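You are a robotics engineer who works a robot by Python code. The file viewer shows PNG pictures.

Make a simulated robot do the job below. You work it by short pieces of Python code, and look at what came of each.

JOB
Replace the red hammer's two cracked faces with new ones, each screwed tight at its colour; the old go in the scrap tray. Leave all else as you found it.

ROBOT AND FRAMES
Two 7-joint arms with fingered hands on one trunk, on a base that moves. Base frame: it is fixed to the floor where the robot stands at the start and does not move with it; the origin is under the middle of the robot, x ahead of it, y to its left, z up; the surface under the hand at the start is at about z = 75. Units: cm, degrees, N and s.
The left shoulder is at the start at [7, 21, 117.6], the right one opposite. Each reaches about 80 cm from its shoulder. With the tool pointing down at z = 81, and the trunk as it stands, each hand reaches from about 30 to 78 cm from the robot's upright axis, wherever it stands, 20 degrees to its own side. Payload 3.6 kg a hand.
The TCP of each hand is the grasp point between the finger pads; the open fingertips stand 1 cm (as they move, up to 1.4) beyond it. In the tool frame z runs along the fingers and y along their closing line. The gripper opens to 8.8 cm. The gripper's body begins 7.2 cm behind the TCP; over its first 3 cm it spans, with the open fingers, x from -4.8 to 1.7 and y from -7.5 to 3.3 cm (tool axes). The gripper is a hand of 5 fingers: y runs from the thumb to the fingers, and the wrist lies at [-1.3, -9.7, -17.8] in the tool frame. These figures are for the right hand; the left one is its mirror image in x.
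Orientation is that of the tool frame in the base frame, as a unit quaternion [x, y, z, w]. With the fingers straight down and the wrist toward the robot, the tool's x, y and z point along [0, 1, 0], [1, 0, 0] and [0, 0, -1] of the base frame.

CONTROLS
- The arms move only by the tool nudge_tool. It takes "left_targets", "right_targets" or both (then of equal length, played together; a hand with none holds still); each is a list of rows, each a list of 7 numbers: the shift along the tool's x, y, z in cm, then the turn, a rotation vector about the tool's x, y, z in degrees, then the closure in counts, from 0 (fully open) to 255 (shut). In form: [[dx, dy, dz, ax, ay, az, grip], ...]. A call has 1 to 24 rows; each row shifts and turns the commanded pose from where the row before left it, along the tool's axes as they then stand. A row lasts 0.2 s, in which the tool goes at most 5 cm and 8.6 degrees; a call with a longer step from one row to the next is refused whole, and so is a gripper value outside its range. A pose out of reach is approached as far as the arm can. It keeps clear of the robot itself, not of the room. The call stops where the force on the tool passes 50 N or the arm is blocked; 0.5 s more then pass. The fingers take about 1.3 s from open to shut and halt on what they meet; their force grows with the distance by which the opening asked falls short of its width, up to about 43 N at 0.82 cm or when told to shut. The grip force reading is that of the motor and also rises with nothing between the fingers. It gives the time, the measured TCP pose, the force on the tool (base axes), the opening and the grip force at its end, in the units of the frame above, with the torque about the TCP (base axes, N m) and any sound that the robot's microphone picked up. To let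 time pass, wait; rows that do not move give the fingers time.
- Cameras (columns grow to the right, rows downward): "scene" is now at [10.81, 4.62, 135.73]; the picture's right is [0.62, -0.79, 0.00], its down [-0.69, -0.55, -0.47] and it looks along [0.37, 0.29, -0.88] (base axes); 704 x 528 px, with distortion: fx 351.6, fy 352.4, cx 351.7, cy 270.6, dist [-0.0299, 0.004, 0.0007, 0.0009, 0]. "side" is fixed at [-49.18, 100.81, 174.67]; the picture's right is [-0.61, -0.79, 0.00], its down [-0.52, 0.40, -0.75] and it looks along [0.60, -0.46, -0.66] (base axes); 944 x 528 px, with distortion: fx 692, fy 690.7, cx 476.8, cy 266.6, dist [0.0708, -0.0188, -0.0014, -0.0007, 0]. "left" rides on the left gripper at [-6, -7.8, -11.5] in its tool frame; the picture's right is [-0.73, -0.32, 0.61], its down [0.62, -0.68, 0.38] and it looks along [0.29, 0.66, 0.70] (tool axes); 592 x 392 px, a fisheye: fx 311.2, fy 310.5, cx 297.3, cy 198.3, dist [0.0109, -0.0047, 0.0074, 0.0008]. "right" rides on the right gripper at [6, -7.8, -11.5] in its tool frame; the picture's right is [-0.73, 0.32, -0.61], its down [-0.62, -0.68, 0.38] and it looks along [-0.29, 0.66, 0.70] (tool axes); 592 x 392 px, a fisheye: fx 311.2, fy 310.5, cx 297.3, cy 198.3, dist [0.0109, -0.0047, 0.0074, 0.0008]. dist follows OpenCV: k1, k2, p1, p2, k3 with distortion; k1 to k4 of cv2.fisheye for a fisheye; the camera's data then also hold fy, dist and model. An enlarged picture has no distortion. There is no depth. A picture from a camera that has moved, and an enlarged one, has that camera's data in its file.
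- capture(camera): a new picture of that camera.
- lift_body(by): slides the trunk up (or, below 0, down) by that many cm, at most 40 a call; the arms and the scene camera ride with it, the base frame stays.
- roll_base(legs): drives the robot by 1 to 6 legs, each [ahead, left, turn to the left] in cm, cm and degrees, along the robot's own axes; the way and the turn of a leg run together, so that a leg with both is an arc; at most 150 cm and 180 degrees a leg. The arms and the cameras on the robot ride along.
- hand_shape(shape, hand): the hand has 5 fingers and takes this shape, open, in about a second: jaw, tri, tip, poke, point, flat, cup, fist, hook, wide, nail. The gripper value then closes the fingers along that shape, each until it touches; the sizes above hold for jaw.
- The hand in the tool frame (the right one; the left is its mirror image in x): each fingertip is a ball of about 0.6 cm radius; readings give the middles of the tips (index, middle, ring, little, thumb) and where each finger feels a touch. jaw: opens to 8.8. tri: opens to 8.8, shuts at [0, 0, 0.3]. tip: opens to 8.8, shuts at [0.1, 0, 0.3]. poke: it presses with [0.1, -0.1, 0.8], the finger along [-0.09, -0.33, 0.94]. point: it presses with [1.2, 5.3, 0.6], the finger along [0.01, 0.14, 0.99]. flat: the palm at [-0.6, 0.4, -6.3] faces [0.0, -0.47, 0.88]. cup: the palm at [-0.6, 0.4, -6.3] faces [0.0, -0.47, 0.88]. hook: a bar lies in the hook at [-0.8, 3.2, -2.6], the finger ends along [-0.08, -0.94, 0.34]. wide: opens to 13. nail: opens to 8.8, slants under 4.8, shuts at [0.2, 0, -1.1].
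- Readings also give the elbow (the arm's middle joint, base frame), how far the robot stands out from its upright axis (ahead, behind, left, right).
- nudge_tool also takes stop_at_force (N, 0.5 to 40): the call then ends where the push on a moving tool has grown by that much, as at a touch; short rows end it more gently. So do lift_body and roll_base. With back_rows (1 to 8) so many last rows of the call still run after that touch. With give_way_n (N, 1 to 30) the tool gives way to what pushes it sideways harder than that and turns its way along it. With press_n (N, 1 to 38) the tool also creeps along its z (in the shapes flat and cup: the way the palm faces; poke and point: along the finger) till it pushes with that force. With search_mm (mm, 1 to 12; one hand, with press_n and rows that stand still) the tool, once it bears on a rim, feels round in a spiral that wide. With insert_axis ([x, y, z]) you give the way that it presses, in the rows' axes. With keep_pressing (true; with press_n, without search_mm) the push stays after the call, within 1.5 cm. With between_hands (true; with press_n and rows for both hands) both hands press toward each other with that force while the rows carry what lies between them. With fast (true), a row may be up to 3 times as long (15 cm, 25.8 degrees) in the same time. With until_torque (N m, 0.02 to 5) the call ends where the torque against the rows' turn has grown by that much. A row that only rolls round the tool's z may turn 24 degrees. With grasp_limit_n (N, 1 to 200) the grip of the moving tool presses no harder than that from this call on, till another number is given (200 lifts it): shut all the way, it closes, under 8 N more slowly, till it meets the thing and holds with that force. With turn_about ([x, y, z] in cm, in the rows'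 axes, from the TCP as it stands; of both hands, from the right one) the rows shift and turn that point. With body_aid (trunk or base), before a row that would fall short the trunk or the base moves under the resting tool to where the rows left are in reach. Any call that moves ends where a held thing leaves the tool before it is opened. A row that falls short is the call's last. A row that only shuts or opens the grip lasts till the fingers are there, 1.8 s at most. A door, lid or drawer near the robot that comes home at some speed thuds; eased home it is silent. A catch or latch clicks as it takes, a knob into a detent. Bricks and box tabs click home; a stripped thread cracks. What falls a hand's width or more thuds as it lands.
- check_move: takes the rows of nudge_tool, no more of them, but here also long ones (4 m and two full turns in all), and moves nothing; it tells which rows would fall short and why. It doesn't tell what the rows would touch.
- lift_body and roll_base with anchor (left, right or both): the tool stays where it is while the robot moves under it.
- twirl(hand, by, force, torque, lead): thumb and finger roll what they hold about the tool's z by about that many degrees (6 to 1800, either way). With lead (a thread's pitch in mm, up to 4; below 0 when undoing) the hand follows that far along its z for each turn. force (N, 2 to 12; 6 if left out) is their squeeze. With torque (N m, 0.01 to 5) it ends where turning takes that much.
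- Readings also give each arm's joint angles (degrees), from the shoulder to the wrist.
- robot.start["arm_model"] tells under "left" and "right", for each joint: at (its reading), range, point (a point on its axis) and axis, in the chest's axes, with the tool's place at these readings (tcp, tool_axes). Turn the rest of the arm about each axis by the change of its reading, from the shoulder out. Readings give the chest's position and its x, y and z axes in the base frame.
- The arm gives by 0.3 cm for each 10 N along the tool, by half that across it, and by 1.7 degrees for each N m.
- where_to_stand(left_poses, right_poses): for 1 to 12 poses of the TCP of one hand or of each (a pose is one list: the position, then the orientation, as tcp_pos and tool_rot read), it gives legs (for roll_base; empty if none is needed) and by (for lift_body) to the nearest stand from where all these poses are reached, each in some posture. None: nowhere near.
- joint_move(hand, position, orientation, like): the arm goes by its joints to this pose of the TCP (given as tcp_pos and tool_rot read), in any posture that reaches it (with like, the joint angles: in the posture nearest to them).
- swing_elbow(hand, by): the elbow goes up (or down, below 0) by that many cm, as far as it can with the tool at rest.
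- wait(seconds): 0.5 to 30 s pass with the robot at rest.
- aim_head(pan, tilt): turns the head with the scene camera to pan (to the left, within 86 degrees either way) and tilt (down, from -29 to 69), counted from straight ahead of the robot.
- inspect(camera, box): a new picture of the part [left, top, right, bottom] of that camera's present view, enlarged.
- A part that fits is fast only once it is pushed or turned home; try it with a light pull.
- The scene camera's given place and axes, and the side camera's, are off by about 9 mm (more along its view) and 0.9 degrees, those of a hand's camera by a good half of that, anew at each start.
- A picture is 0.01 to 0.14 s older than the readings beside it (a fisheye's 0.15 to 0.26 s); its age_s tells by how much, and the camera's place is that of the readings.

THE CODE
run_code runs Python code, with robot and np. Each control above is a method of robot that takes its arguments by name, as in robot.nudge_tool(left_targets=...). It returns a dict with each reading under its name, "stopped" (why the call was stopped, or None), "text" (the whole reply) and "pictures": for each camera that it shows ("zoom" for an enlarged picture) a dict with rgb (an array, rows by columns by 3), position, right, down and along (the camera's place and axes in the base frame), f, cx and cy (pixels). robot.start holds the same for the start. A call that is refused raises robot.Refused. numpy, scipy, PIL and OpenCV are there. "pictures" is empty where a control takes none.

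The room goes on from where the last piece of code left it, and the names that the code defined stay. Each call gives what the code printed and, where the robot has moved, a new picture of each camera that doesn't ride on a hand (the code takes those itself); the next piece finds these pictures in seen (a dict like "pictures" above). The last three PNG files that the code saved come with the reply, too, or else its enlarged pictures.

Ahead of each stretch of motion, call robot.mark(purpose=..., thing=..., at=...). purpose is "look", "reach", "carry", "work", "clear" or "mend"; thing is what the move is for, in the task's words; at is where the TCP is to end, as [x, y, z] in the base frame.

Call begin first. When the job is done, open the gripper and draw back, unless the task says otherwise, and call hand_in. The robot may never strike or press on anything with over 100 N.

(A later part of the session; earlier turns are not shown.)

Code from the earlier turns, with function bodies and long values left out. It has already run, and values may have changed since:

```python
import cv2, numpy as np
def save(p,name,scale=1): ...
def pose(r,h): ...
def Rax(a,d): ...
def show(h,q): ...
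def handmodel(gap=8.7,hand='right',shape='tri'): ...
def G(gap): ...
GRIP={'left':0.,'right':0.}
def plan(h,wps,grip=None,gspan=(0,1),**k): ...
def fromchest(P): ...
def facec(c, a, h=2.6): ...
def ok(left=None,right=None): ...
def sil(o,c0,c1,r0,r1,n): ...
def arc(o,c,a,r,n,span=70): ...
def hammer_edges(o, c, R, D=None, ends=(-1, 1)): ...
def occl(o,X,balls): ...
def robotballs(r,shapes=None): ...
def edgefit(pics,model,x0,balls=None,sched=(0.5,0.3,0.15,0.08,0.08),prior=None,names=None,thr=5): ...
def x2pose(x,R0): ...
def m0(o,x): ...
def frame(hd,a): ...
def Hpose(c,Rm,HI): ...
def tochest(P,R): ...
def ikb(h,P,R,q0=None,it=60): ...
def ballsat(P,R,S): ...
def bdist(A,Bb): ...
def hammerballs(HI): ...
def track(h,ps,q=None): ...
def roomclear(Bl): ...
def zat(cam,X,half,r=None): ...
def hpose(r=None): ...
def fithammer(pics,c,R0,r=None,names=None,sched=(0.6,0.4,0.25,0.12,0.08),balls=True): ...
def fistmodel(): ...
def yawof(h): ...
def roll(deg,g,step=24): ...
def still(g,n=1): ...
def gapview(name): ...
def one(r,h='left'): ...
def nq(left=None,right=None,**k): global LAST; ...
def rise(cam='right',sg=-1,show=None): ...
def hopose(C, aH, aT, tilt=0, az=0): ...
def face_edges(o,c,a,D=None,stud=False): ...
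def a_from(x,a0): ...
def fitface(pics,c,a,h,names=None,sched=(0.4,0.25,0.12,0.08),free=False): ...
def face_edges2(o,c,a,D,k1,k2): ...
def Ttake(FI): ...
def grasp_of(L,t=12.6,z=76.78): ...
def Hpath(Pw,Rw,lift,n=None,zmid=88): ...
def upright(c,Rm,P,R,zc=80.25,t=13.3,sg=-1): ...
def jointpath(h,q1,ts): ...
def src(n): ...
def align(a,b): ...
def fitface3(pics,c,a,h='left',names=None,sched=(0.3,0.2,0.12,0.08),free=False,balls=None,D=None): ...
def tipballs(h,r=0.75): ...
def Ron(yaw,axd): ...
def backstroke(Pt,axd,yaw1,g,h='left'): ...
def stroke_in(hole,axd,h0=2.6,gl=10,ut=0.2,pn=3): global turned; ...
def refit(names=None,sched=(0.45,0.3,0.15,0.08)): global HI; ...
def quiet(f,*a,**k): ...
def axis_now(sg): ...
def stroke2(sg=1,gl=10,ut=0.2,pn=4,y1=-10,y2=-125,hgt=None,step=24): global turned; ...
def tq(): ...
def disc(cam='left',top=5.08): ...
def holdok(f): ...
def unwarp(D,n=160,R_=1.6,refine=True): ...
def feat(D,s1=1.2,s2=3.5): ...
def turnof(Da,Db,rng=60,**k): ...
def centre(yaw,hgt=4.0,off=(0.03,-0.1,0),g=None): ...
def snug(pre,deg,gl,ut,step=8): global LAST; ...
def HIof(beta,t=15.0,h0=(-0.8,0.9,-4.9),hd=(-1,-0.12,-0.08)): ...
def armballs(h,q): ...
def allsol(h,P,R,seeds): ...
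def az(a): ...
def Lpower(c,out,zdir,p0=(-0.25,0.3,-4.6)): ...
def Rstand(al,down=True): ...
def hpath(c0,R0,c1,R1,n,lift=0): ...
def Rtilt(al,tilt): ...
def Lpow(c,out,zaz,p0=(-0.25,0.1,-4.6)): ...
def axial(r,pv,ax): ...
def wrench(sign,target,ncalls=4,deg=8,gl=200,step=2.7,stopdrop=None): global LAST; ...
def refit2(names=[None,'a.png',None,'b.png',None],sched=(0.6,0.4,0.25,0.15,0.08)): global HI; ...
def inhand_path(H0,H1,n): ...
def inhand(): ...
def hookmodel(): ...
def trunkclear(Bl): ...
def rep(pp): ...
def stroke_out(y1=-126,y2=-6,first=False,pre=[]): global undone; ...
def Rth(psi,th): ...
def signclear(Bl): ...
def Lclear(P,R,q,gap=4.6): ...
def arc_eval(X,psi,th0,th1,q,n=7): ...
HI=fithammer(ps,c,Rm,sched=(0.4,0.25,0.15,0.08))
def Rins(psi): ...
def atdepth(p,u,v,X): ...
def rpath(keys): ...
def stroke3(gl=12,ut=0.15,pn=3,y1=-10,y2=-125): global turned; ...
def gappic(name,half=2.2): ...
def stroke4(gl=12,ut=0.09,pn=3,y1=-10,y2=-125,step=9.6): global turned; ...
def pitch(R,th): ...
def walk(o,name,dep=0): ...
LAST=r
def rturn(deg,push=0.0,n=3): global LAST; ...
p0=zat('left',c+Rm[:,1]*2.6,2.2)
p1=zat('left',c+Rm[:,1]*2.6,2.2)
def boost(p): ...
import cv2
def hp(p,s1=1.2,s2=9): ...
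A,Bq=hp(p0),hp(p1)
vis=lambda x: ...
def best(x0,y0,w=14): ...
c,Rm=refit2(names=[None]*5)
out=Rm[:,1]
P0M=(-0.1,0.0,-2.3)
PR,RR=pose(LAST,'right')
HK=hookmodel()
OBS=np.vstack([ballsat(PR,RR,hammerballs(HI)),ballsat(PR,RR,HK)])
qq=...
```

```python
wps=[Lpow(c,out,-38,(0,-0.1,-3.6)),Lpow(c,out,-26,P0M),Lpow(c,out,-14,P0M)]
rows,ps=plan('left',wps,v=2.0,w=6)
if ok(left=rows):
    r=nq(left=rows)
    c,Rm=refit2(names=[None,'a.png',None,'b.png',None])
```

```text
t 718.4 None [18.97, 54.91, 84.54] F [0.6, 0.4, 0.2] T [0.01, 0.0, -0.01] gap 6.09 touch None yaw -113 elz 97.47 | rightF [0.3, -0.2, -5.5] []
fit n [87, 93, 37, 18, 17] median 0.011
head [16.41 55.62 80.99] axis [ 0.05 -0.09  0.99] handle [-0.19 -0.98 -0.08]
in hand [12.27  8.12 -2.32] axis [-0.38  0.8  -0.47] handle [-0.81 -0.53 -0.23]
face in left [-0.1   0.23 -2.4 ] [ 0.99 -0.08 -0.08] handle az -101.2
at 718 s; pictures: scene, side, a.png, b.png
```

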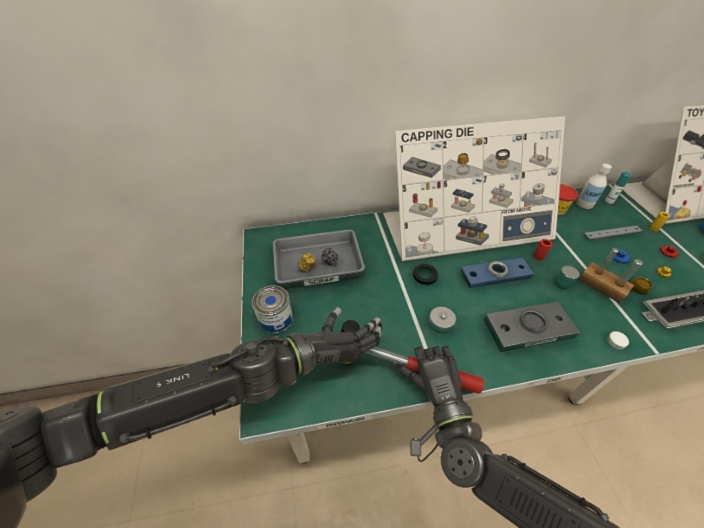

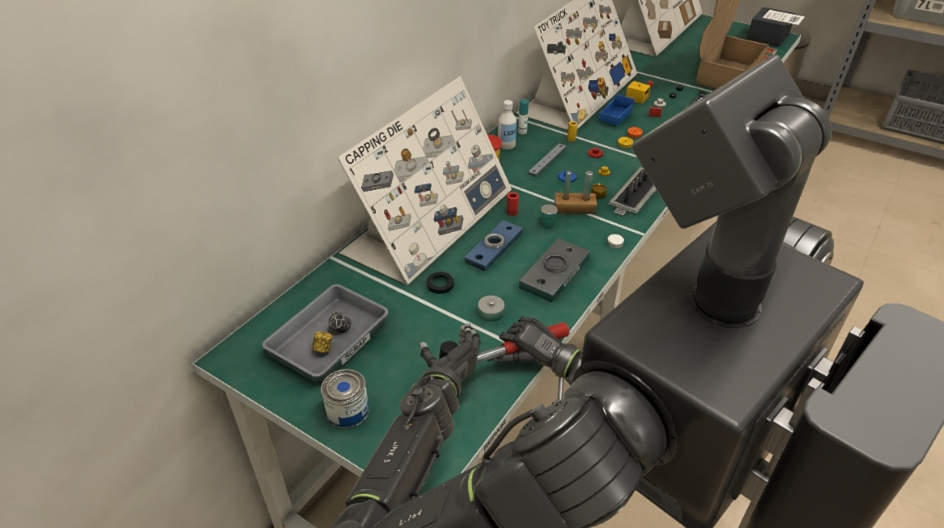

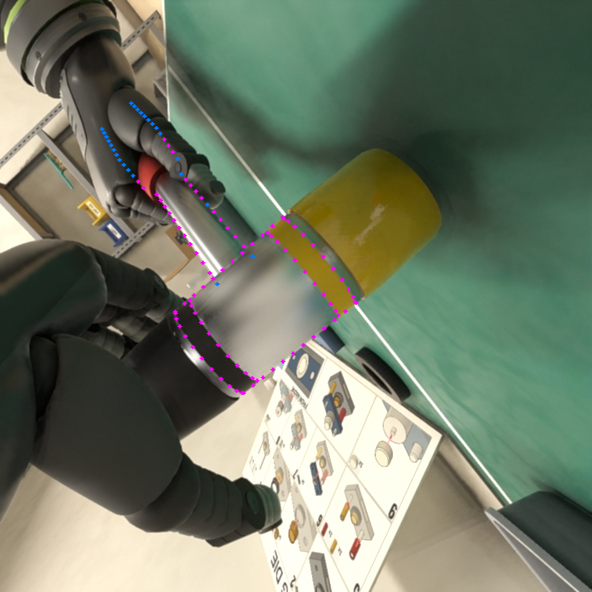

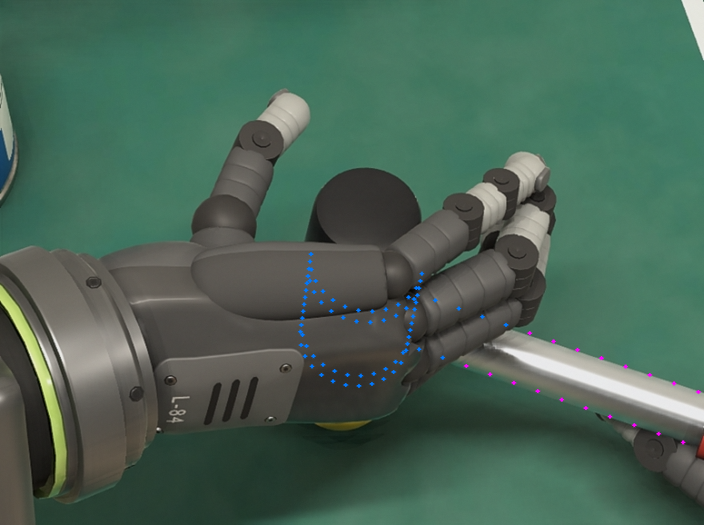

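```python
r=nq(left=[[0,0.15,-0.15,0,0,0,G(6)]]+still(255),grasp_limit_n=200)
print(r['left_fingertips'],r['left_finger_force'],pose(r,'left')[1].T@np.array(r['left_force']))
c,Rm=refit2(names=[None,'a.png',None,'b.png',None])
```

```text
t 721.4 None [19.01, 54.74, 84.5] F [3.7, 3.7, 3.0] T [-0.21, 0.18, -0.13] gap 0.77 touch [[-0.71, 1.9, -3.07], None, None, None, [-0.14, -1.1, -2.54]] yaw -113 elz 97.87 | rightF [-2.3, -3.5, -7.1] []
[[-0.49, 0.42, 0.07], [0.83, -0.75, -0.44], [2.34, 0.17, -0.06], [3.59, 0.28, -0.99], [-0.08, 0.03, -0.37]] 42.9 [ 2.67 -4.93  2.23]
fit n [89, 90, 42, 16, 18] median 0.012
head [15.93 55.7  81.  ] axis [ 0.01 -0.1   1.  ] handle [-0.16 -0.98 -0.1 ]
in hand [12.47  8.15 -2.42] axis [-0.38  0.78 -0.5 ] handle [-0.81 -0.54 -0.22]
face in left [-0.18  0.18 -3.12] [ 0.99 -0.06 -0.12] handle az -99.5
at 721 s; pictures: scene, side, a.png, b.png
```

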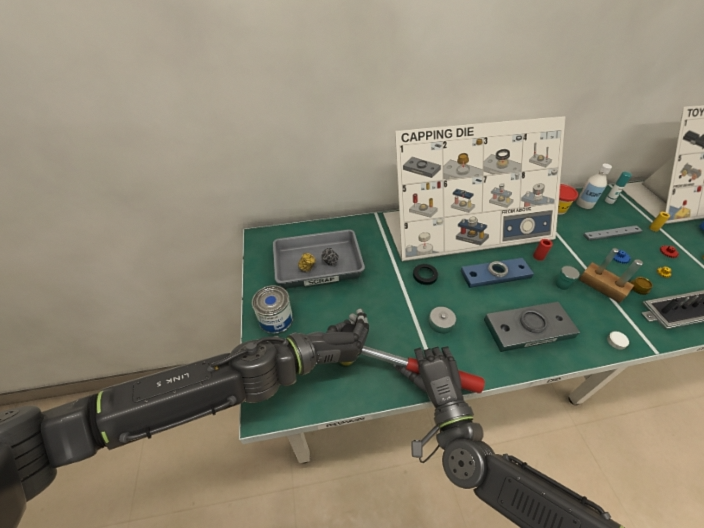

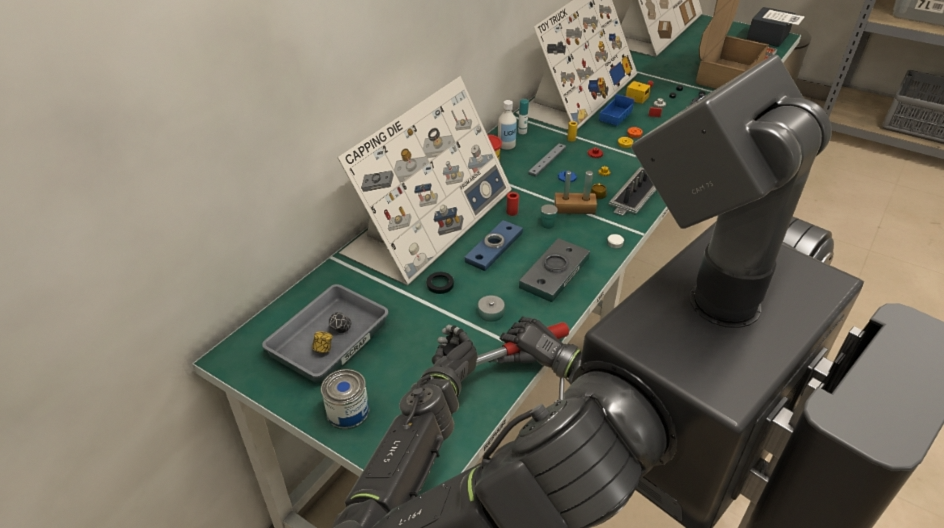

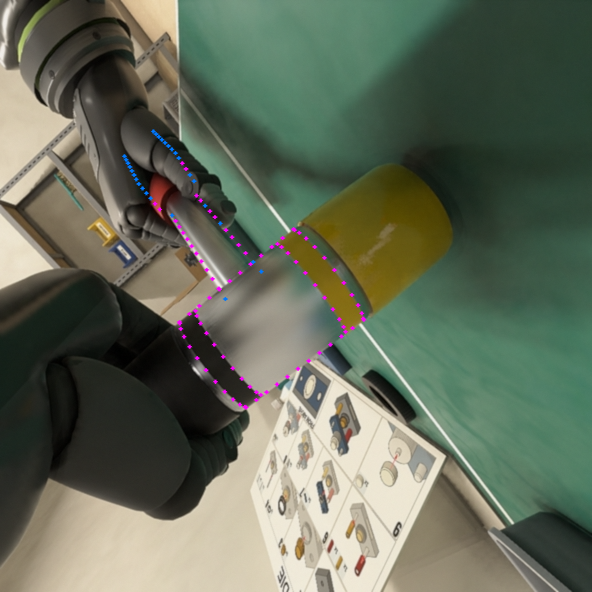

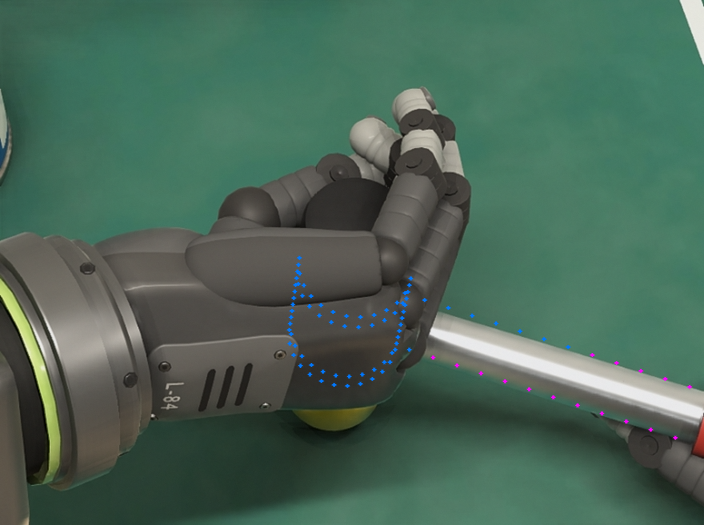

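```python
robot.mark(purpose='work',thing='new black face',at=[18.2,53.5,84.4])
wrench(1,0.5,ncalls=4,deg=8,stopdrop=0.7)
c,Rm=refit2(names=[None,'a.png',None,'b.png',None])
R=pose(LAST,'left')[1];print('zaz',np.degrees(np.arctan2(R[1,2],R[0,2])),LAST['left_joint angles'],LAST['left_fingertips'])
```

```text
start torque -0.00
t 722.7 turned 7.7 axial 0.08 None F [4.0, 1.2, 1.8] T [-0.13, 0.12, 0.01] rF [-4.8, -1.6, -6.9] [[-0.88, 1.9, -3.23], None, None, None, [-0.06, -1.07, -2.53]] 43.3 []
t 724.0 turned 15.3 axial 0.23 None F [5.4, -3.0, 0.9] T [-0.11, 0.04, 0.24] rF [-4.1, 2.7, -6.6] [[-0.78, 1.85, -3.49], None, None, None, [-0.11, -1.11, -2.69]] 42.9 []
t 725.0 turned 23.2 axial 0.24 None F [5.7, -5.2, 0.6] T [-0.11, 0.02, 0.27] rF [-6.0, 5.6, -5.9] [[-0.98, 1.76, -3.62], None, None, None, [-0.12, -1.14, -2.84]] 43.1 []
t 726.3 turned 31.4 axial 0.23 None F [6.5, -7.6, 0.2] T [-0.13, 0.02, 0.27] rF [-6.4, 8.1, -4.1] [[-0.93, 1.82, -3.78], None, None, None, [-0.12, -1.39, -3.15]] 42.7 []
code40:8: RuntimeWarning: invalid value encountered in sqrt
  k=r/D;out.append((c+r*(k*v+np.sqrt(1-k*k)*s),a))
fit n [71, 69, 35, 32, 41] median 0.017
head [15.51 56.06 81.03] axis [-0.04 -0.09  1.  ] handle [-0.14 -0.99 -0.1 ]
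in hand [12.48  8.07 -2.63] axis [-0.37  0.76 -0.53] handle [-0.82 -0.53 -0.19]
face in left [-0.38  0.17 -3.93] [ 0.99 -0.03 -0.15] handle az -97.9
zaz -45.1198844729195 [53.5, 35.7, -88.2, 85.9, -22.9, 35.3, -16.6] [[-0.51, 0.19, 0.13], [0.8, -0.9, -0.32], [2.32, -0.25, -0.04], [3.6, 0.03, -1.02], [0.08, 0.18, -0.27]]
at 726 s; pictures: scene, side, a.png, b.png
```

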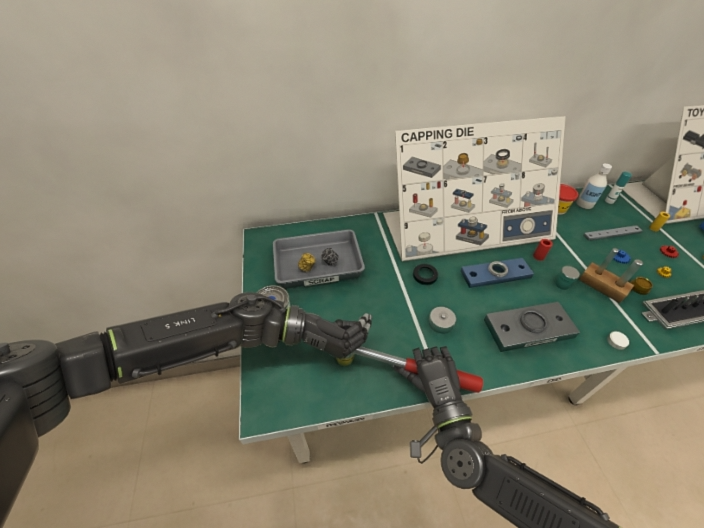

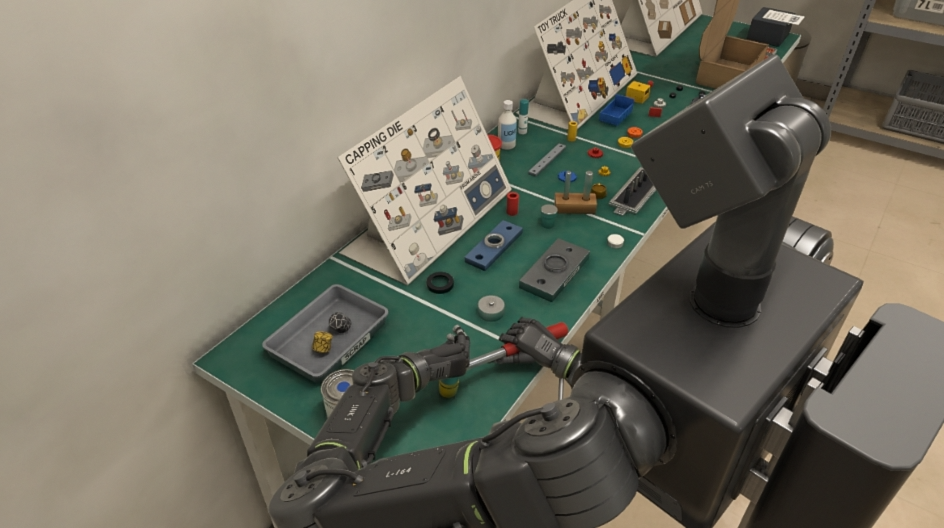

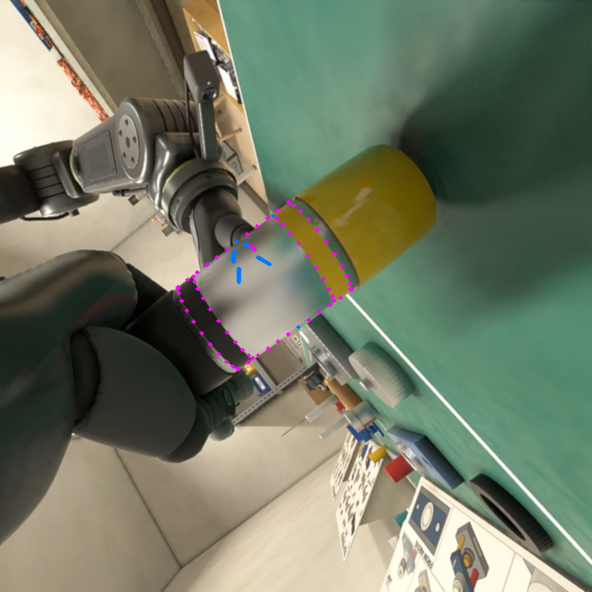

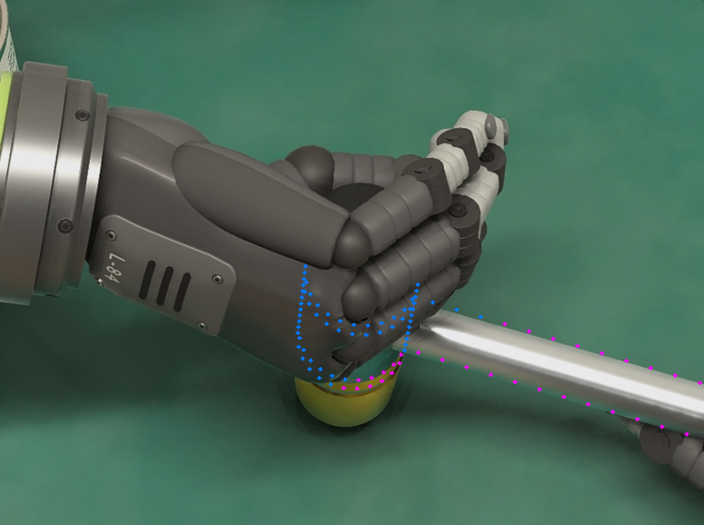

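```python
robot.mark(purpose='mend',thing='new black face',at=[16.4,55.3,84.9])
r=nq(left=still(G(6)));print([l for l in r['text'].split('\n') if ':' not in l])
c,Rm=refit2(names=[None,'a.png',None,'b.png',None]);out=Rm[:,1]
P0P=(-0.15,0.0,0.05)
def Lpad(c,out,za,p0=P0P): return Lpower(c,out,az(za),p0)
PR,RR=pose(LAST,'right');HK=hookmodel()
OBS=np.vstack([ballsat(PR,RR,hammerballs(HI)),ballsat(PR,RR,HK)])
qq=None
for za in (-44,-35,-25,-15,-10,-45,-50,-55):
    P,R=Lpad(c,out,za);qq=track('left',[(P,R)]*4,qq)[-1][0]
    al=np.vstack([ballsat(P,R,handmodel(8.7,'left','tri')),armballs('left',qq)])
    print(za,show('left',qq),np.round(roomclear(al),1),'trunk %.1f'%trunkclear(al),'shaft+right %.1f'%bdist(al,OBS[6:]))
```

```text
t 729.2 None [18.36, 52.73, 84.57] F [-0.9, 0.0, -0.2] T [-0.04, -0.01, 0.0] gap 6.0 touch None yaw -145 elz 102.24 | rightF [-0.2, -0.3, -4.4] []
[]
fit n [72, 75, 48, 17, 34] median 0.017
head [16.39 55.71 81.08] axis [ 0.01 -0.1   0.99] handle [-0.18 -0.98 -0.1 ]
in hand [12.44  8.15 -2.39] axis [-0.38  0.78 -0.51] handle [-0.82 -0.54 -0.21]
face in left [-0.39 -0.43 -3.21] [ 0.99 -0.05 -0.12] handle az -100.6
-44 [   44    40   -79    88   -19    40   -26] m 41 el    25    38   -18 [ 3.6  5.  11.  15.4] trunk 19.1 shaft+right 2.7
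-35 [   38    42   -75    94   -18    28   -29] m 50 el    23    39   -19 [ 3.5  7.4 11.6 15.8] trunk 17.4 shaft+right 2.3
-25 [   30    41   -69   100   -16    16   -35] m 44 el    20    39   -21 [ 3.4 10.  12.4 16.3] trunk 14.7 shaft+right 2.0
-15 [   20    38   -61   105   -16     5   -41] m 39 el    17    38   -24 [ 3.3 10.1 11.7 16.9] trunk 11.3 shaft+right 1.8
-10 [   14    35   -56   106   -18     1   -44] m 38 el    15    37   -25 [ 3.2 10.2 11.3 17.3] trunk 9.3 shaft+right 1.8
-45 [   48    40   -85    87   -13    41   -29] m 40 el    26    38   -17 [ 3.6  4.7 10.9 15.4] trunk 19.6 shaft+right 2.8
-50 [   50    38   -85    82   -15    48   -27] m 33 el    27    38   -16 [ 3.6  3.3 10.5 14. ] trunk 20.1 shaft+right 3.0
-55 [   52    36   -86    78   -17    55   -25] m 26 el    28    37   -16 [ 3.6  2.  10.2 12.7] trunk 20.2 shaft+right 3.2
at 729 s; pictures: scene, side, a.png, b.png
```

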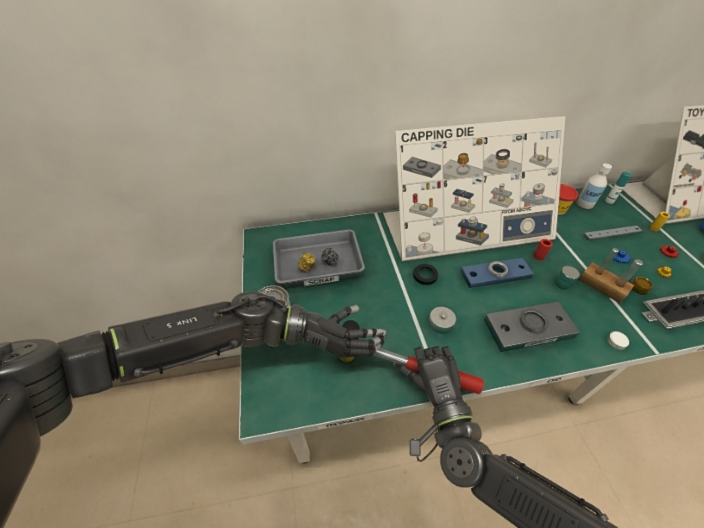

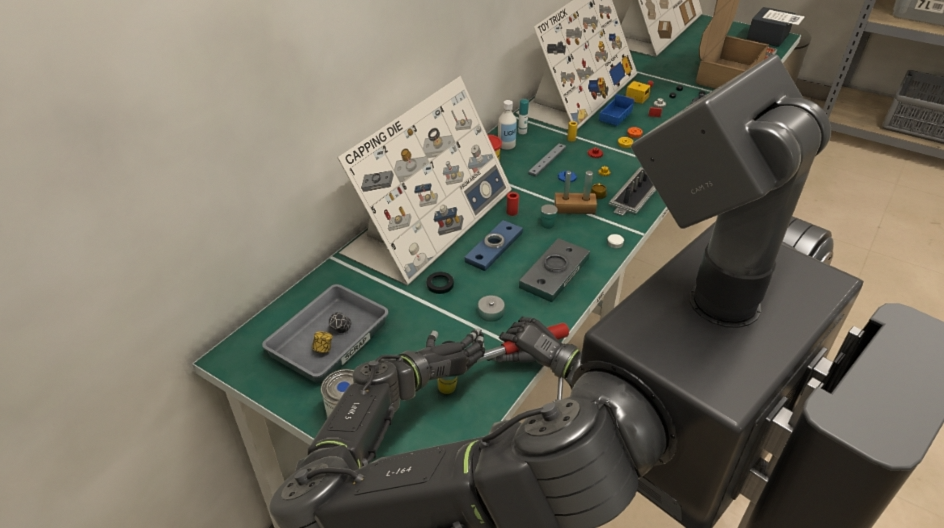

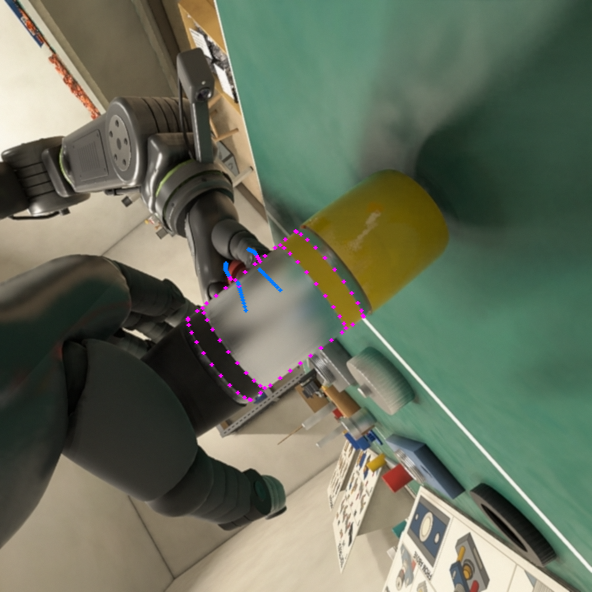

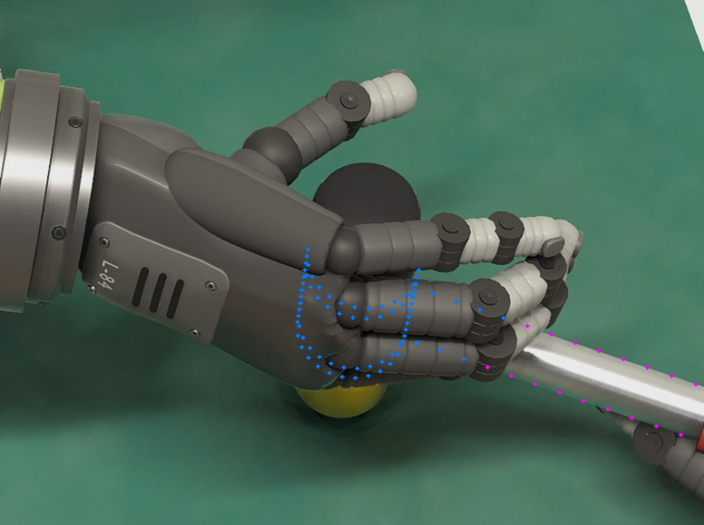

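```python
wps=[Lpad(c,out,-36,(-0.3,-0.1,-1.6)),Lpad(c,out,-26,(-0.2,0,-0.3)),Lpad(c,out,-17)]
rows,ps=plan('left',wps,v=2.0,w=6,grip=0)
if ok(left=rows):
    r=nq(left=rows)
    LAST=robot.hand_shape(shape='tri',hand='left');GRIP['left']=0;one(LAST)
    c,Rm=refit2(names=[None,'a.png',None,'b.png',None])
    c,Rm=refit2(names=[None,'a.png',None,'b.png',None],sched=(0.25,0.15,0.08))
```

```text
t 731.1 None [15.95, 55.96, 84.84] F [-0.3, 0.2, 0.2] T [-0.05, -0.01, -0.03] gap 8.71 touch None yaw -116 elz 95.19 | rightF [0.8, -1.0, -5.7] []
t 732.0 None [15.92, 55.94, 84.83] F [-0.3, 0.0, 1.1] T [0.0, -0.03, 0.01] gap 8.71 touch None yaw -116 elz 95.25 | rightF [-0.5, 0.6, -4.9] []
fit n [94, 93, 32, 30, 30] median 0.022
head [16.42 55.78 81.16] axis [ 0.01 -0.1   1.  ] handle [-0.2  -0.98 -0.09]
in hand [12.46  8.28 -2.4 ] axis [-0.37  0.78 -0.5 ] handle [-0.81 -0.54 -0.23]
face in left [0.17 0.31 0.68] [ 1.   -0.02  0.  ] handle az -101.3
fit n [94, 93, 28, 30, 30] median 0.024
head [16.42 55.78 81.16] axis [ 0.01 -0.09  1.  ] handle [-0.2  -0.98 -0.09]
in hand [12.46  8.28 -2.4 ] axis [-0.37  0.78 -0.5 ] handle [-0.81 -0.54 -0.23]
face in left [0.17 0.31 0.68] [ 1.   -0.02  0.  ] handle az -101.3
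at 732 s; pictures: scene, side, a.png, b.png
```

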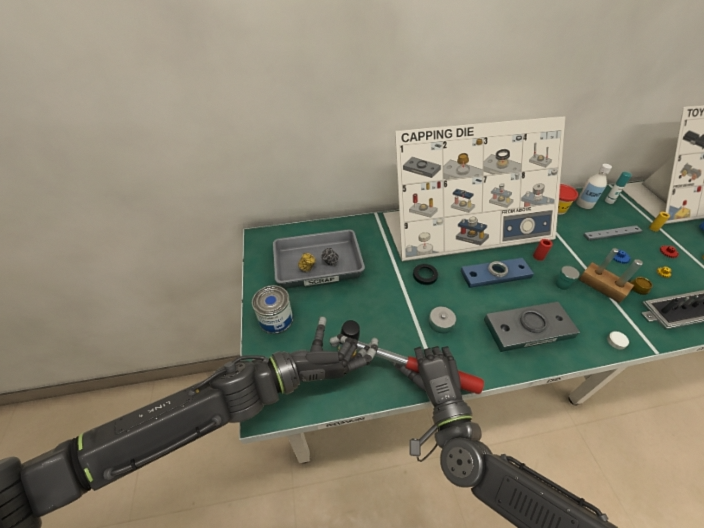

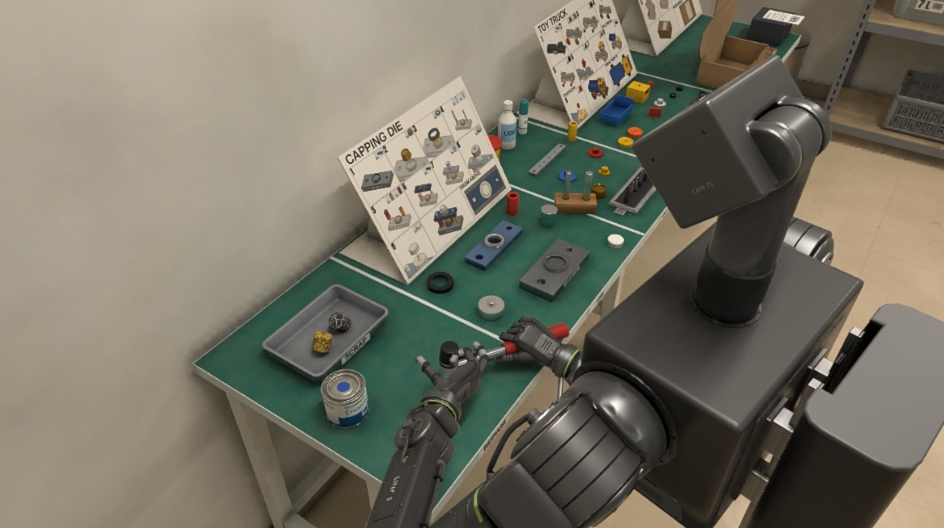

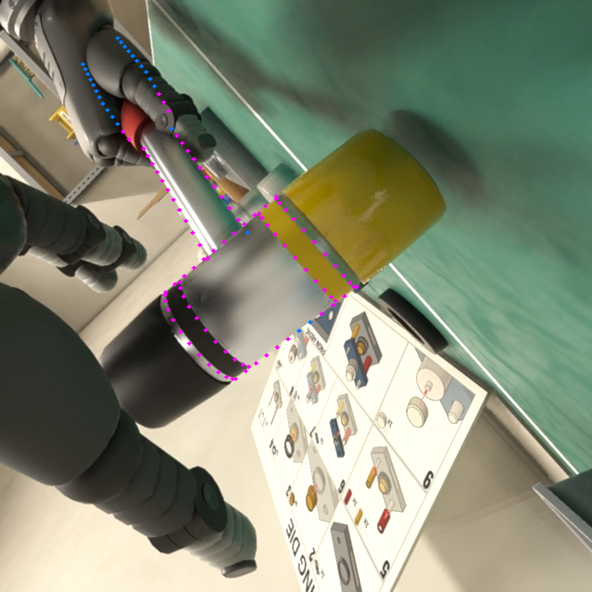

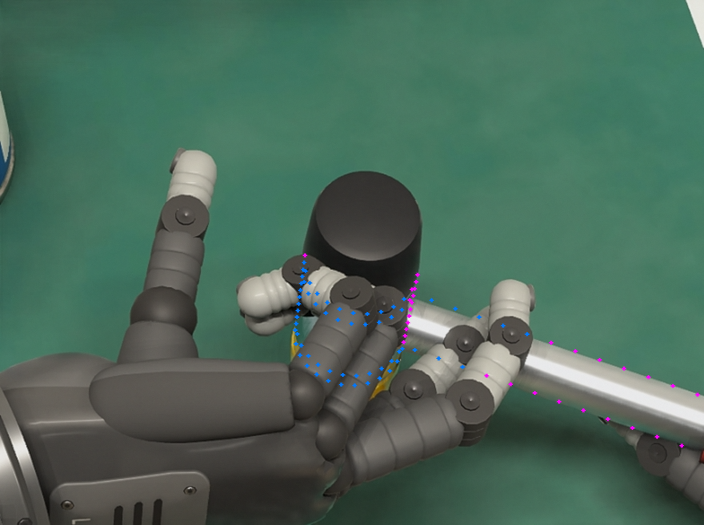

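```python
r=nq(left=[[0.15,0.15,0.2,0,0,0,G(6.5)],[0.15,0.15,0.2,0,0,0,G(4.6)]]+still(255),grasp_limit_n=15)
print(r['left_fingertips'],r['left_finger_force'],pose(r,'left')[1].T@np.array(r['left_force']))
c,Rm=refit2(names=[None,'a.png',None,'b.png',None])
```

```text
t 734.8 None [16.38, 55.51, 85.15] F [1.0, -1.4, -0.3] T [0.0, -0.03, 0.0] gap 2.54 touch [[-0.83, 1.69, 0.24], [0.74, 1.35, 0.32], None, None, [-0.04, -1.72, 0.24]] yaw -116 elz 95.13 | rightF [0.7, 1.0, -3.8] []
[[-0.78, 1.85, 0.29], [0.82, 1.73, 0.29], [2.04, -0.61, -5.16], [2.93, -0.7, -5.64], [-0.04, -2.06, 0.22]] 14.9 [-0.14  1.05  1.39]
fit n [93, 95, 46, 22, 23] median 0.02
head [16.38 55.7  81.03] axis [ 0.01 -0.09  1.  ] handle [-0.18 -0.98 -0.09]
in hand [12.37  8.12 -2.41] axis [-0.38  0.78 -0.51] handle [-0.82 -0.54 -0.22]
face in left [-0.31  0.19  0.09] [ 1.   -0.02  0.  ] handle az -100.6
at 735 s; pictures: scene, side, a.png, b.png
```

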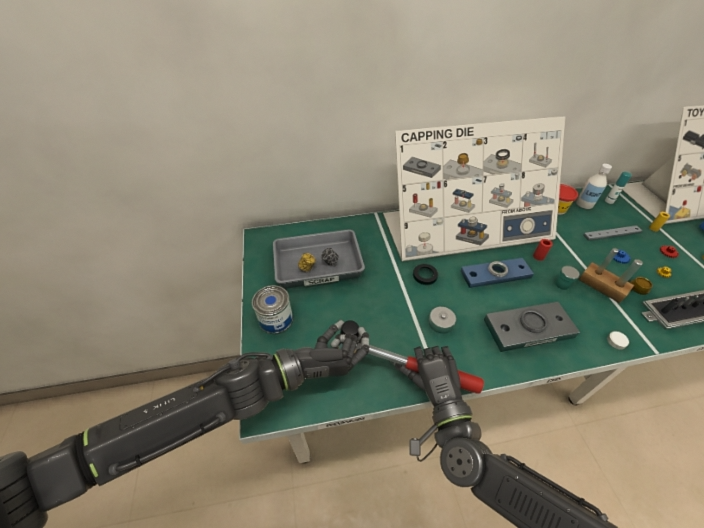

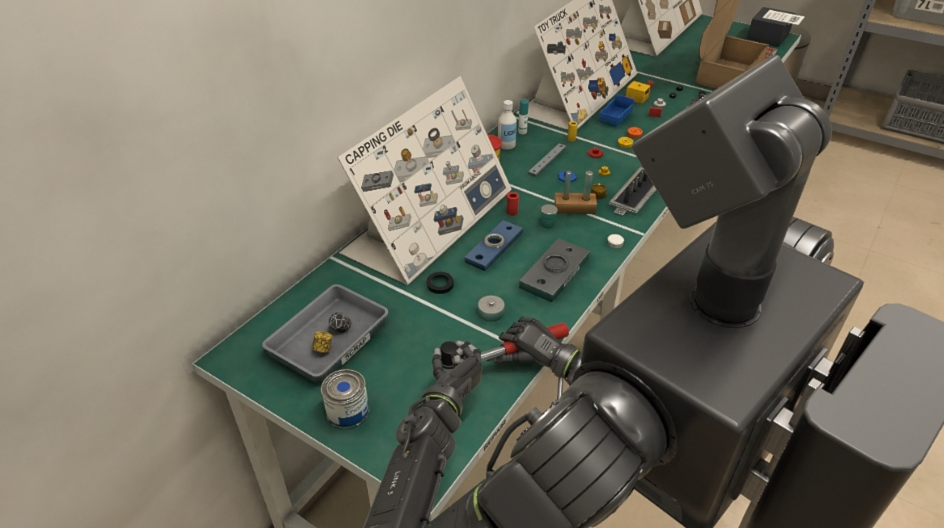

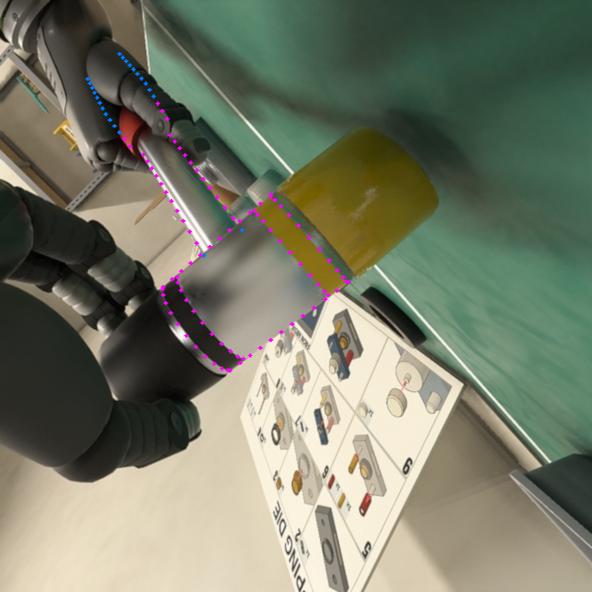

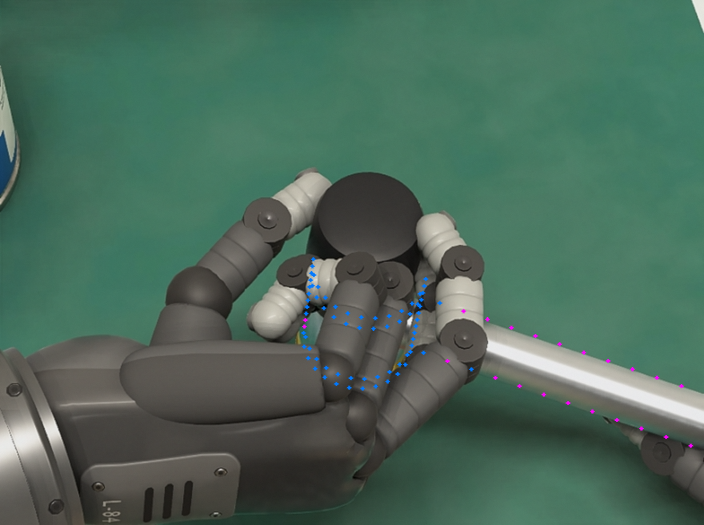

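```python
robot.mark(purpose='work',thing='new black face',at=[16.4,55.5,85.1])
r=nq(left=still(255,2),grasp_limit_n=200)
print(r['left_fingertips'],r['left_finger_force'],pose(r,'left')[1].T@np.array(r['left_force']))
tt=r.get('left_touch')
if tt and tt[0] and tt[1] and tt[4] and np.linalg.norm(r['left_force'])<5:
    wrench(1,0.5,ncalls=4,deg=8,stopdrop=0.8)
c,Rm=refit2(names=[None,'a.png',None,'b.png',None])
R=pose(LAST,'left')[1];print('zaz',np.degrees(np.arctan2(R[1,2],R[0,2])),LAST['left_joint angles'],LAST['left_fingertips'])
```

```text
t 735.7 None [16.38, 55.49, 85.16] F [0.5, -2.5, -0.1] T [0.0, 0.01, -0.04] gap 1.78 touch [[-0.81, 1.56, 0.27], [0.7, 1.32, 0.29], None, None, [0.06, -1.71, 0.03]] yaw -117 elz 95.45 | rightF [-0.9, 2.2, -5.7] []
[[-0.65, 1.81, 0.29], [0.82, 1.62, 0.21], [2.07, -0.45, -5.37], [3.1, -0.48, -5.84], [0.08, -1.88, 0.19]] 43.0 [0.18 2.22 1.25]
start torque -0.04
t 736.9 turned 7.3 axial -0.03 None F [7.3, -3.7, 3.1] T [-0.21, 0.1, -0.01] rF [-6.8, 3.1, -8.3] [[-0.92, 2.04, -1.77], [0.46, 0.91, -1.24], None, None, [-0.21, -0.49, -1.23]] 42.3 []
t 738.2 turned 15.1 axial 0.22 None F [9.5, -9.2, 2.1] T [-0.29, 0.09, 0.25] rF [-8.1, 8.8, -7.0] [[-0.91, 1.97, -1.93], None, None, None, [-0.09, -0.53, -1.46]] 42.4 []
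t 739.3 turned 22.6 axial 0.57 None F [8.6, -15.1, -0.8] T [-0.28, 0.04, 0.6] rF [-7.6, 14.9, -4.8] [[-0.92, 2.12, -2.06], None, None, None, [-0.06, -0.72, -1.88]] 43.1 []
fit n [47, 44, 25, 15, 16] median 0.027
head [15.82 56.12 80.32] axis [ 0.08 -0.08  0.99] handle [-0.19 -0.98 -0.06]
in hand [12.41  7.69 -2.23] axis [-0.41  0.81 -0.42] handle [-0.81 -0.54 -0.24]
face in left [-1.18 -0.04 -1.03] [ 1.   -0.07  0.06] handle az -101.2
zaz -40.46311873883329 [42.3, 39.7, -78.1, 89.8, -18.1, 35.4, -27.7] [[-0.65, 0.8, 0.06], [0.9, -1.21, -0.85], [2.14, -0.49, -5.46], [3.1, -0.48, -5.84], [-0.09, 0.12, -0.42]]
at 739 s; pictures: scene, side, a.png, b.png
```

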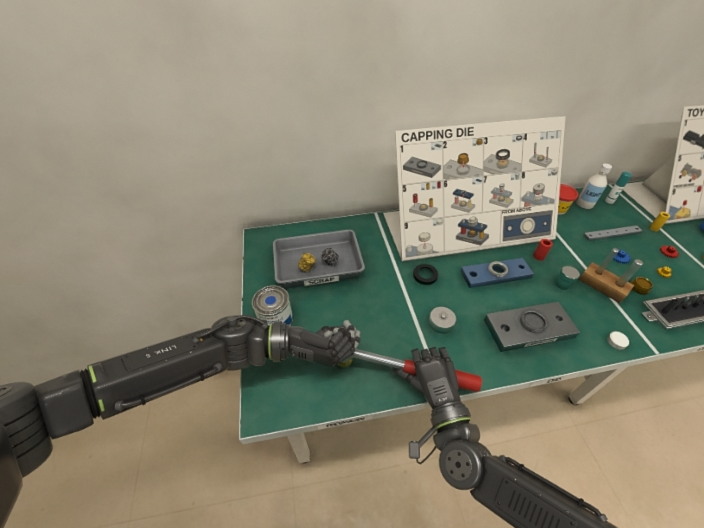

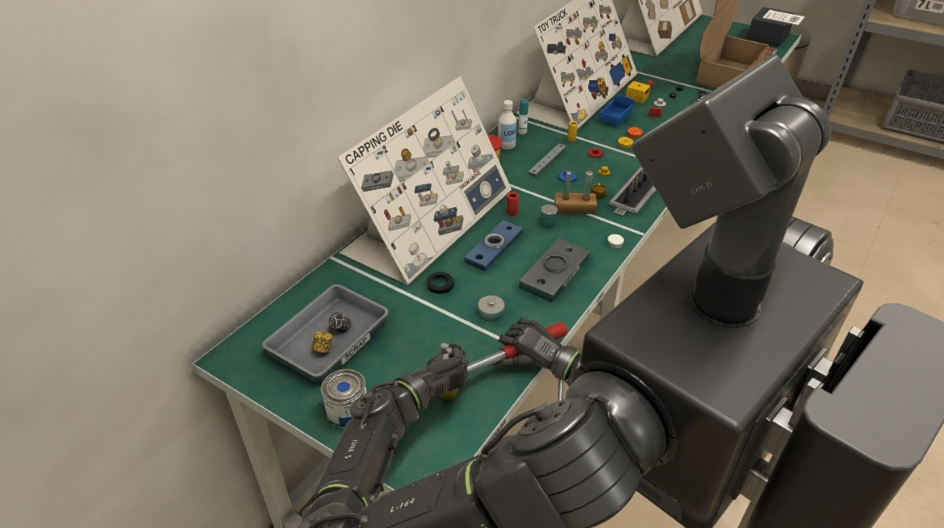

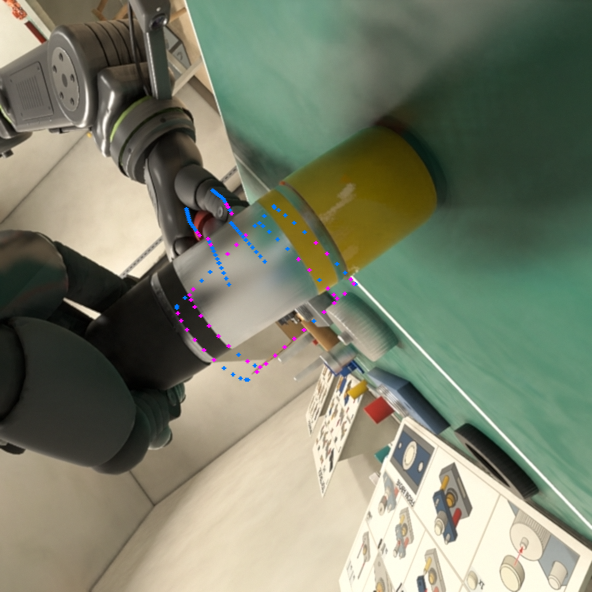

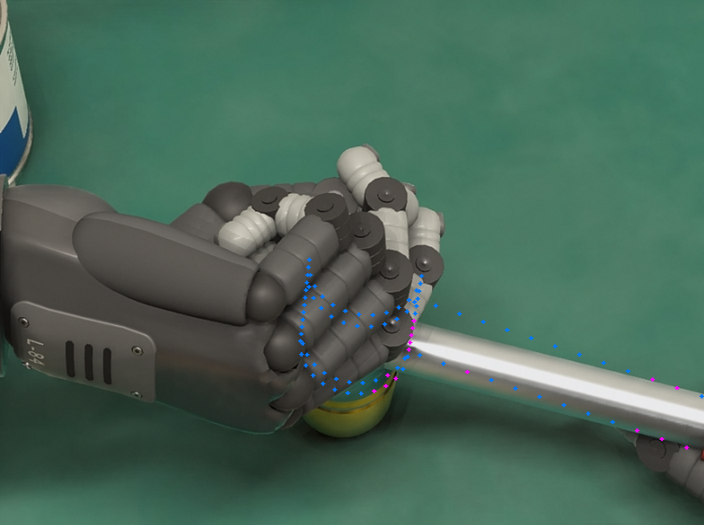

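```python
P,R=pose(LAST,'left');PR,RR=pose(LAST,'right')
cg=P+R@np.array([-0.4-3.8,0.5,-2.2]);Rg_=frame(az(-97)+np.array([0,0,-0.08]),np.array([-0.05,-0.08,1.]))
HI=(RR.T@(cg-PR),RR.T@Rg_)
c,Rm=refit2(names=[None,'a.png',None,'b.png',None],sched=(0.8,0.6,0.4,0.25,0.15,0.08))
c,Rm=refit2(names=[None,'a.png','c.png','b.png',None],sched=(0.4,0.25,0.15,0.08))
o=Rm[:,1];pv=R.T@(c+o*3.8-P);ax=R.T@o
print('axial',axial(LAST,pv,ax),'F tool',R.T@np.array(LAST['left_force']))
print('right axial',(np.array(LAST['right_ft_torque'])+np.cross((PR-c)/100,np.array(LAST['right_force'])))@o)
print(LAST['text']);inhand()
```

```text
fit n [69, 74, 40, 33, 25] median 0.012
head [14.97 56.28 80.33] axis [-0.12 -0.04  0.99] handle [-0.11 -0.99 -0.05]
in hand [12.8   7.43 -2.96] axis [-0.31  0.75 -0.59] handle [-0.85 -0.5  -0.18]
face in left [-1.19  0.75 -2.47] [ 0.99  0.03 -0.13] handle az -96.4
fit n [70, 75, 40, 34, 25] median 0.013
head [14.97 56.28 80.33] axis [-0.12 -0.04  0.99] handle [-0.11 -0.99 -0.05]
in hand [12.8   7.43 -2.96] axis [-0.31  0.75 -0.59] handle [-0.85 -0.5  -0.18]
face in left [-1.19  0.75 -2.47] [ 0.99  0.03 -0.13] handle az -96.5
axial 0.34583091094873764 F tool [ 0.61  5.88 16.36]
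right axial -0.24303552328169192
time: 739.3
left_tcp_pos: [16.88, 55.0, 85.2]
left_tool_rot: [0.673, -0.277, 0.652, 0.213]
left_force: [8.6, -15.1, -0.8]
left_ft_torque: [-0.28, 0.04, 0.6]
left_finger_gap: 0.85
left_finger_force: 43.1
left_shape: tri
left_fingertips: [[-0.65, 0.8, 0.06], [0.9, -1.21, -0.85], [2.14, -0.49, -5.46], [3.1, -0.48, -5.84], [-0.09, 0.12, -0.42]]
left_touch: [[-0.92, 2.12, -2.06], -, -, -, [-0.06, -0.72, -1.88]]
left_joint angles: [42.3, 39.7, -78.1, 89.8, -18.1, 35.4, -27.7]
left_elbow: [-11.43, 90.77, 99.61]
right_tcp_pos: [18.27, 41.96, 76.89]
right_tool_rot: [0.441, 0.741, 0.312, 0.399]
right_force: [-7.6, 14.9, -4.8]
right_ft_torque: [-1.14, -0.93, 0.34]
right_finger_gap: 0.15
right_finger_force: 43.2
right_shape: hook
right_fingertips: [[0.62, -0.09, -4.17], [-0.79, -1.0, -4.5], [-2.18, -0.97, -4.57], [-3.53, -0.53, -5.0], [5.86, 2.63, -3.32]]
right_touch: [[0.61, -0.14, -4.5], [-0.76, -0.94, -4.75], [-1.95, -1.26, -4.92], [-3.28, -0.89, -5.22], [4.06, 1.04, -4.87]]
right_joint angles: [-1.5, 34.8, -49.5, 95.5, 77.4, 44.1, -68.7]
right_elbow: [-16.68, 13.87, 91.25]
left joints allow a turn about the tool's z of: [130.0, -230.0]
trunk travel left (down, up): [-71.5, 22.5]
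robot x, y, heading: [-30.27, 49.03, 8.5]
stands out: [48.6, 26.7, 45.6, 44.6]
chest position: [-29.97, 49.11, 117.9]
chest axes: [[0.9892, 0.1466, -0.0025], [-0.1466, 0.9892, 0.0001], [0.0025, 0.0003, 1.0]]
head pan, tilt: [-0.1, 47.9]
5 9.2 [ 5.    2.83 -4.64]
1 13.9 [ 1.    0.48 -5.51]
0 15.1 [ 0.   -0.11 -5.73]
-2 17.5 [-2.   -1.29 -6.16]
-4 19.8 [-4.   -2.47 -6.59]
at 739 s; pictures: a.png, c.png, b.png
```

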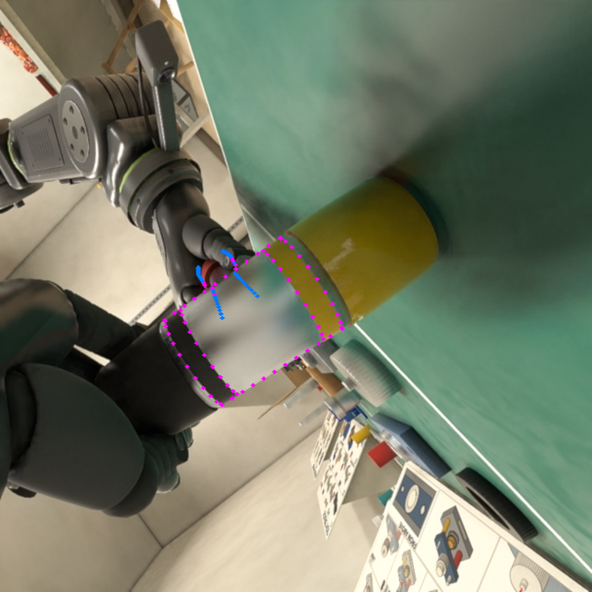

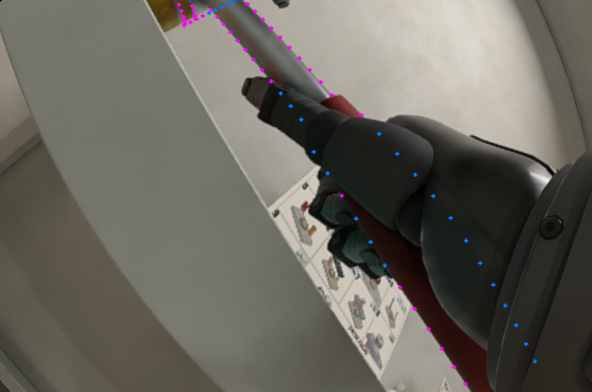

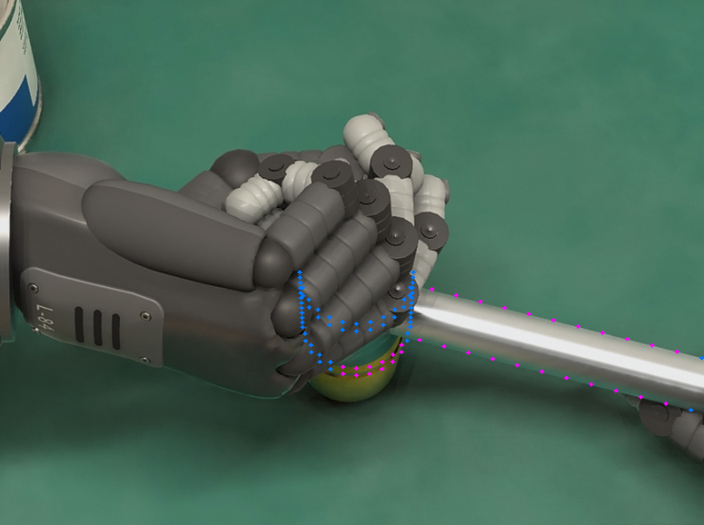

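```python
X=c+o*3.8
qq=None
for a in (0,6,12,18,24):
    P_,R_=X+Rax(o,-a)@(P-X)-o*0.03*a,Rax(o,-a)@R;qq=track('left',[(P_,R_)]*4,qq)[-1][0]
    al=np.vstack([ballsat(P_,R_,handmodel(1,'left','tri')),armballs('left',qq)])
    print(a,show('left',qq),np.round(roomclear(al),1))
def centre_from_touch(r,R0=1.58):
    t=r.get('left_touch')
    if not t or not t[0] or not t[4]: return None
    a,b=np.array(t[0][1:]),np.array(t[4][1:]);m=(a+b)/2;h=np.linalg.norm(a-b)/2;n=np.array([(a-b)[1],-(a-b)[0]]);n/=np.linalg.norm(n)
    return m+n*np.sqrt(max(R0*R0-h*h,0))
print(centre_from_touch(LAST),pv)
```

```text
0 [   42    40   -78    89   -19    36   -27] m 45 el    24    38   -18 [ 3.6  5.4 11.1 16. ]
6 [   45    38   -80    84   -20    43   -25] m 38 el    26    37   -18 [ 3.6  3.9 10.9 14.6]
12 [   48    36   -82    79   -22    51   -24] m 30 el    27    36   -17 [ 3.6  2.4 10.7 13.1]
18 [   51    33   -84    74   -22    58   -24] m 23 el    28    35   -17 [ 3.6  1.  10.6 11.7]
24 [   55    30   -89    68   -21    65   -25] m 16 el    30    34   -16 [ 3.6 -0.2 10.5 10.4]
[ 0.66 -2.66] [-1.19  0.75 -2.47]
at 739 s; pictures: none, as the robot has not moved
```

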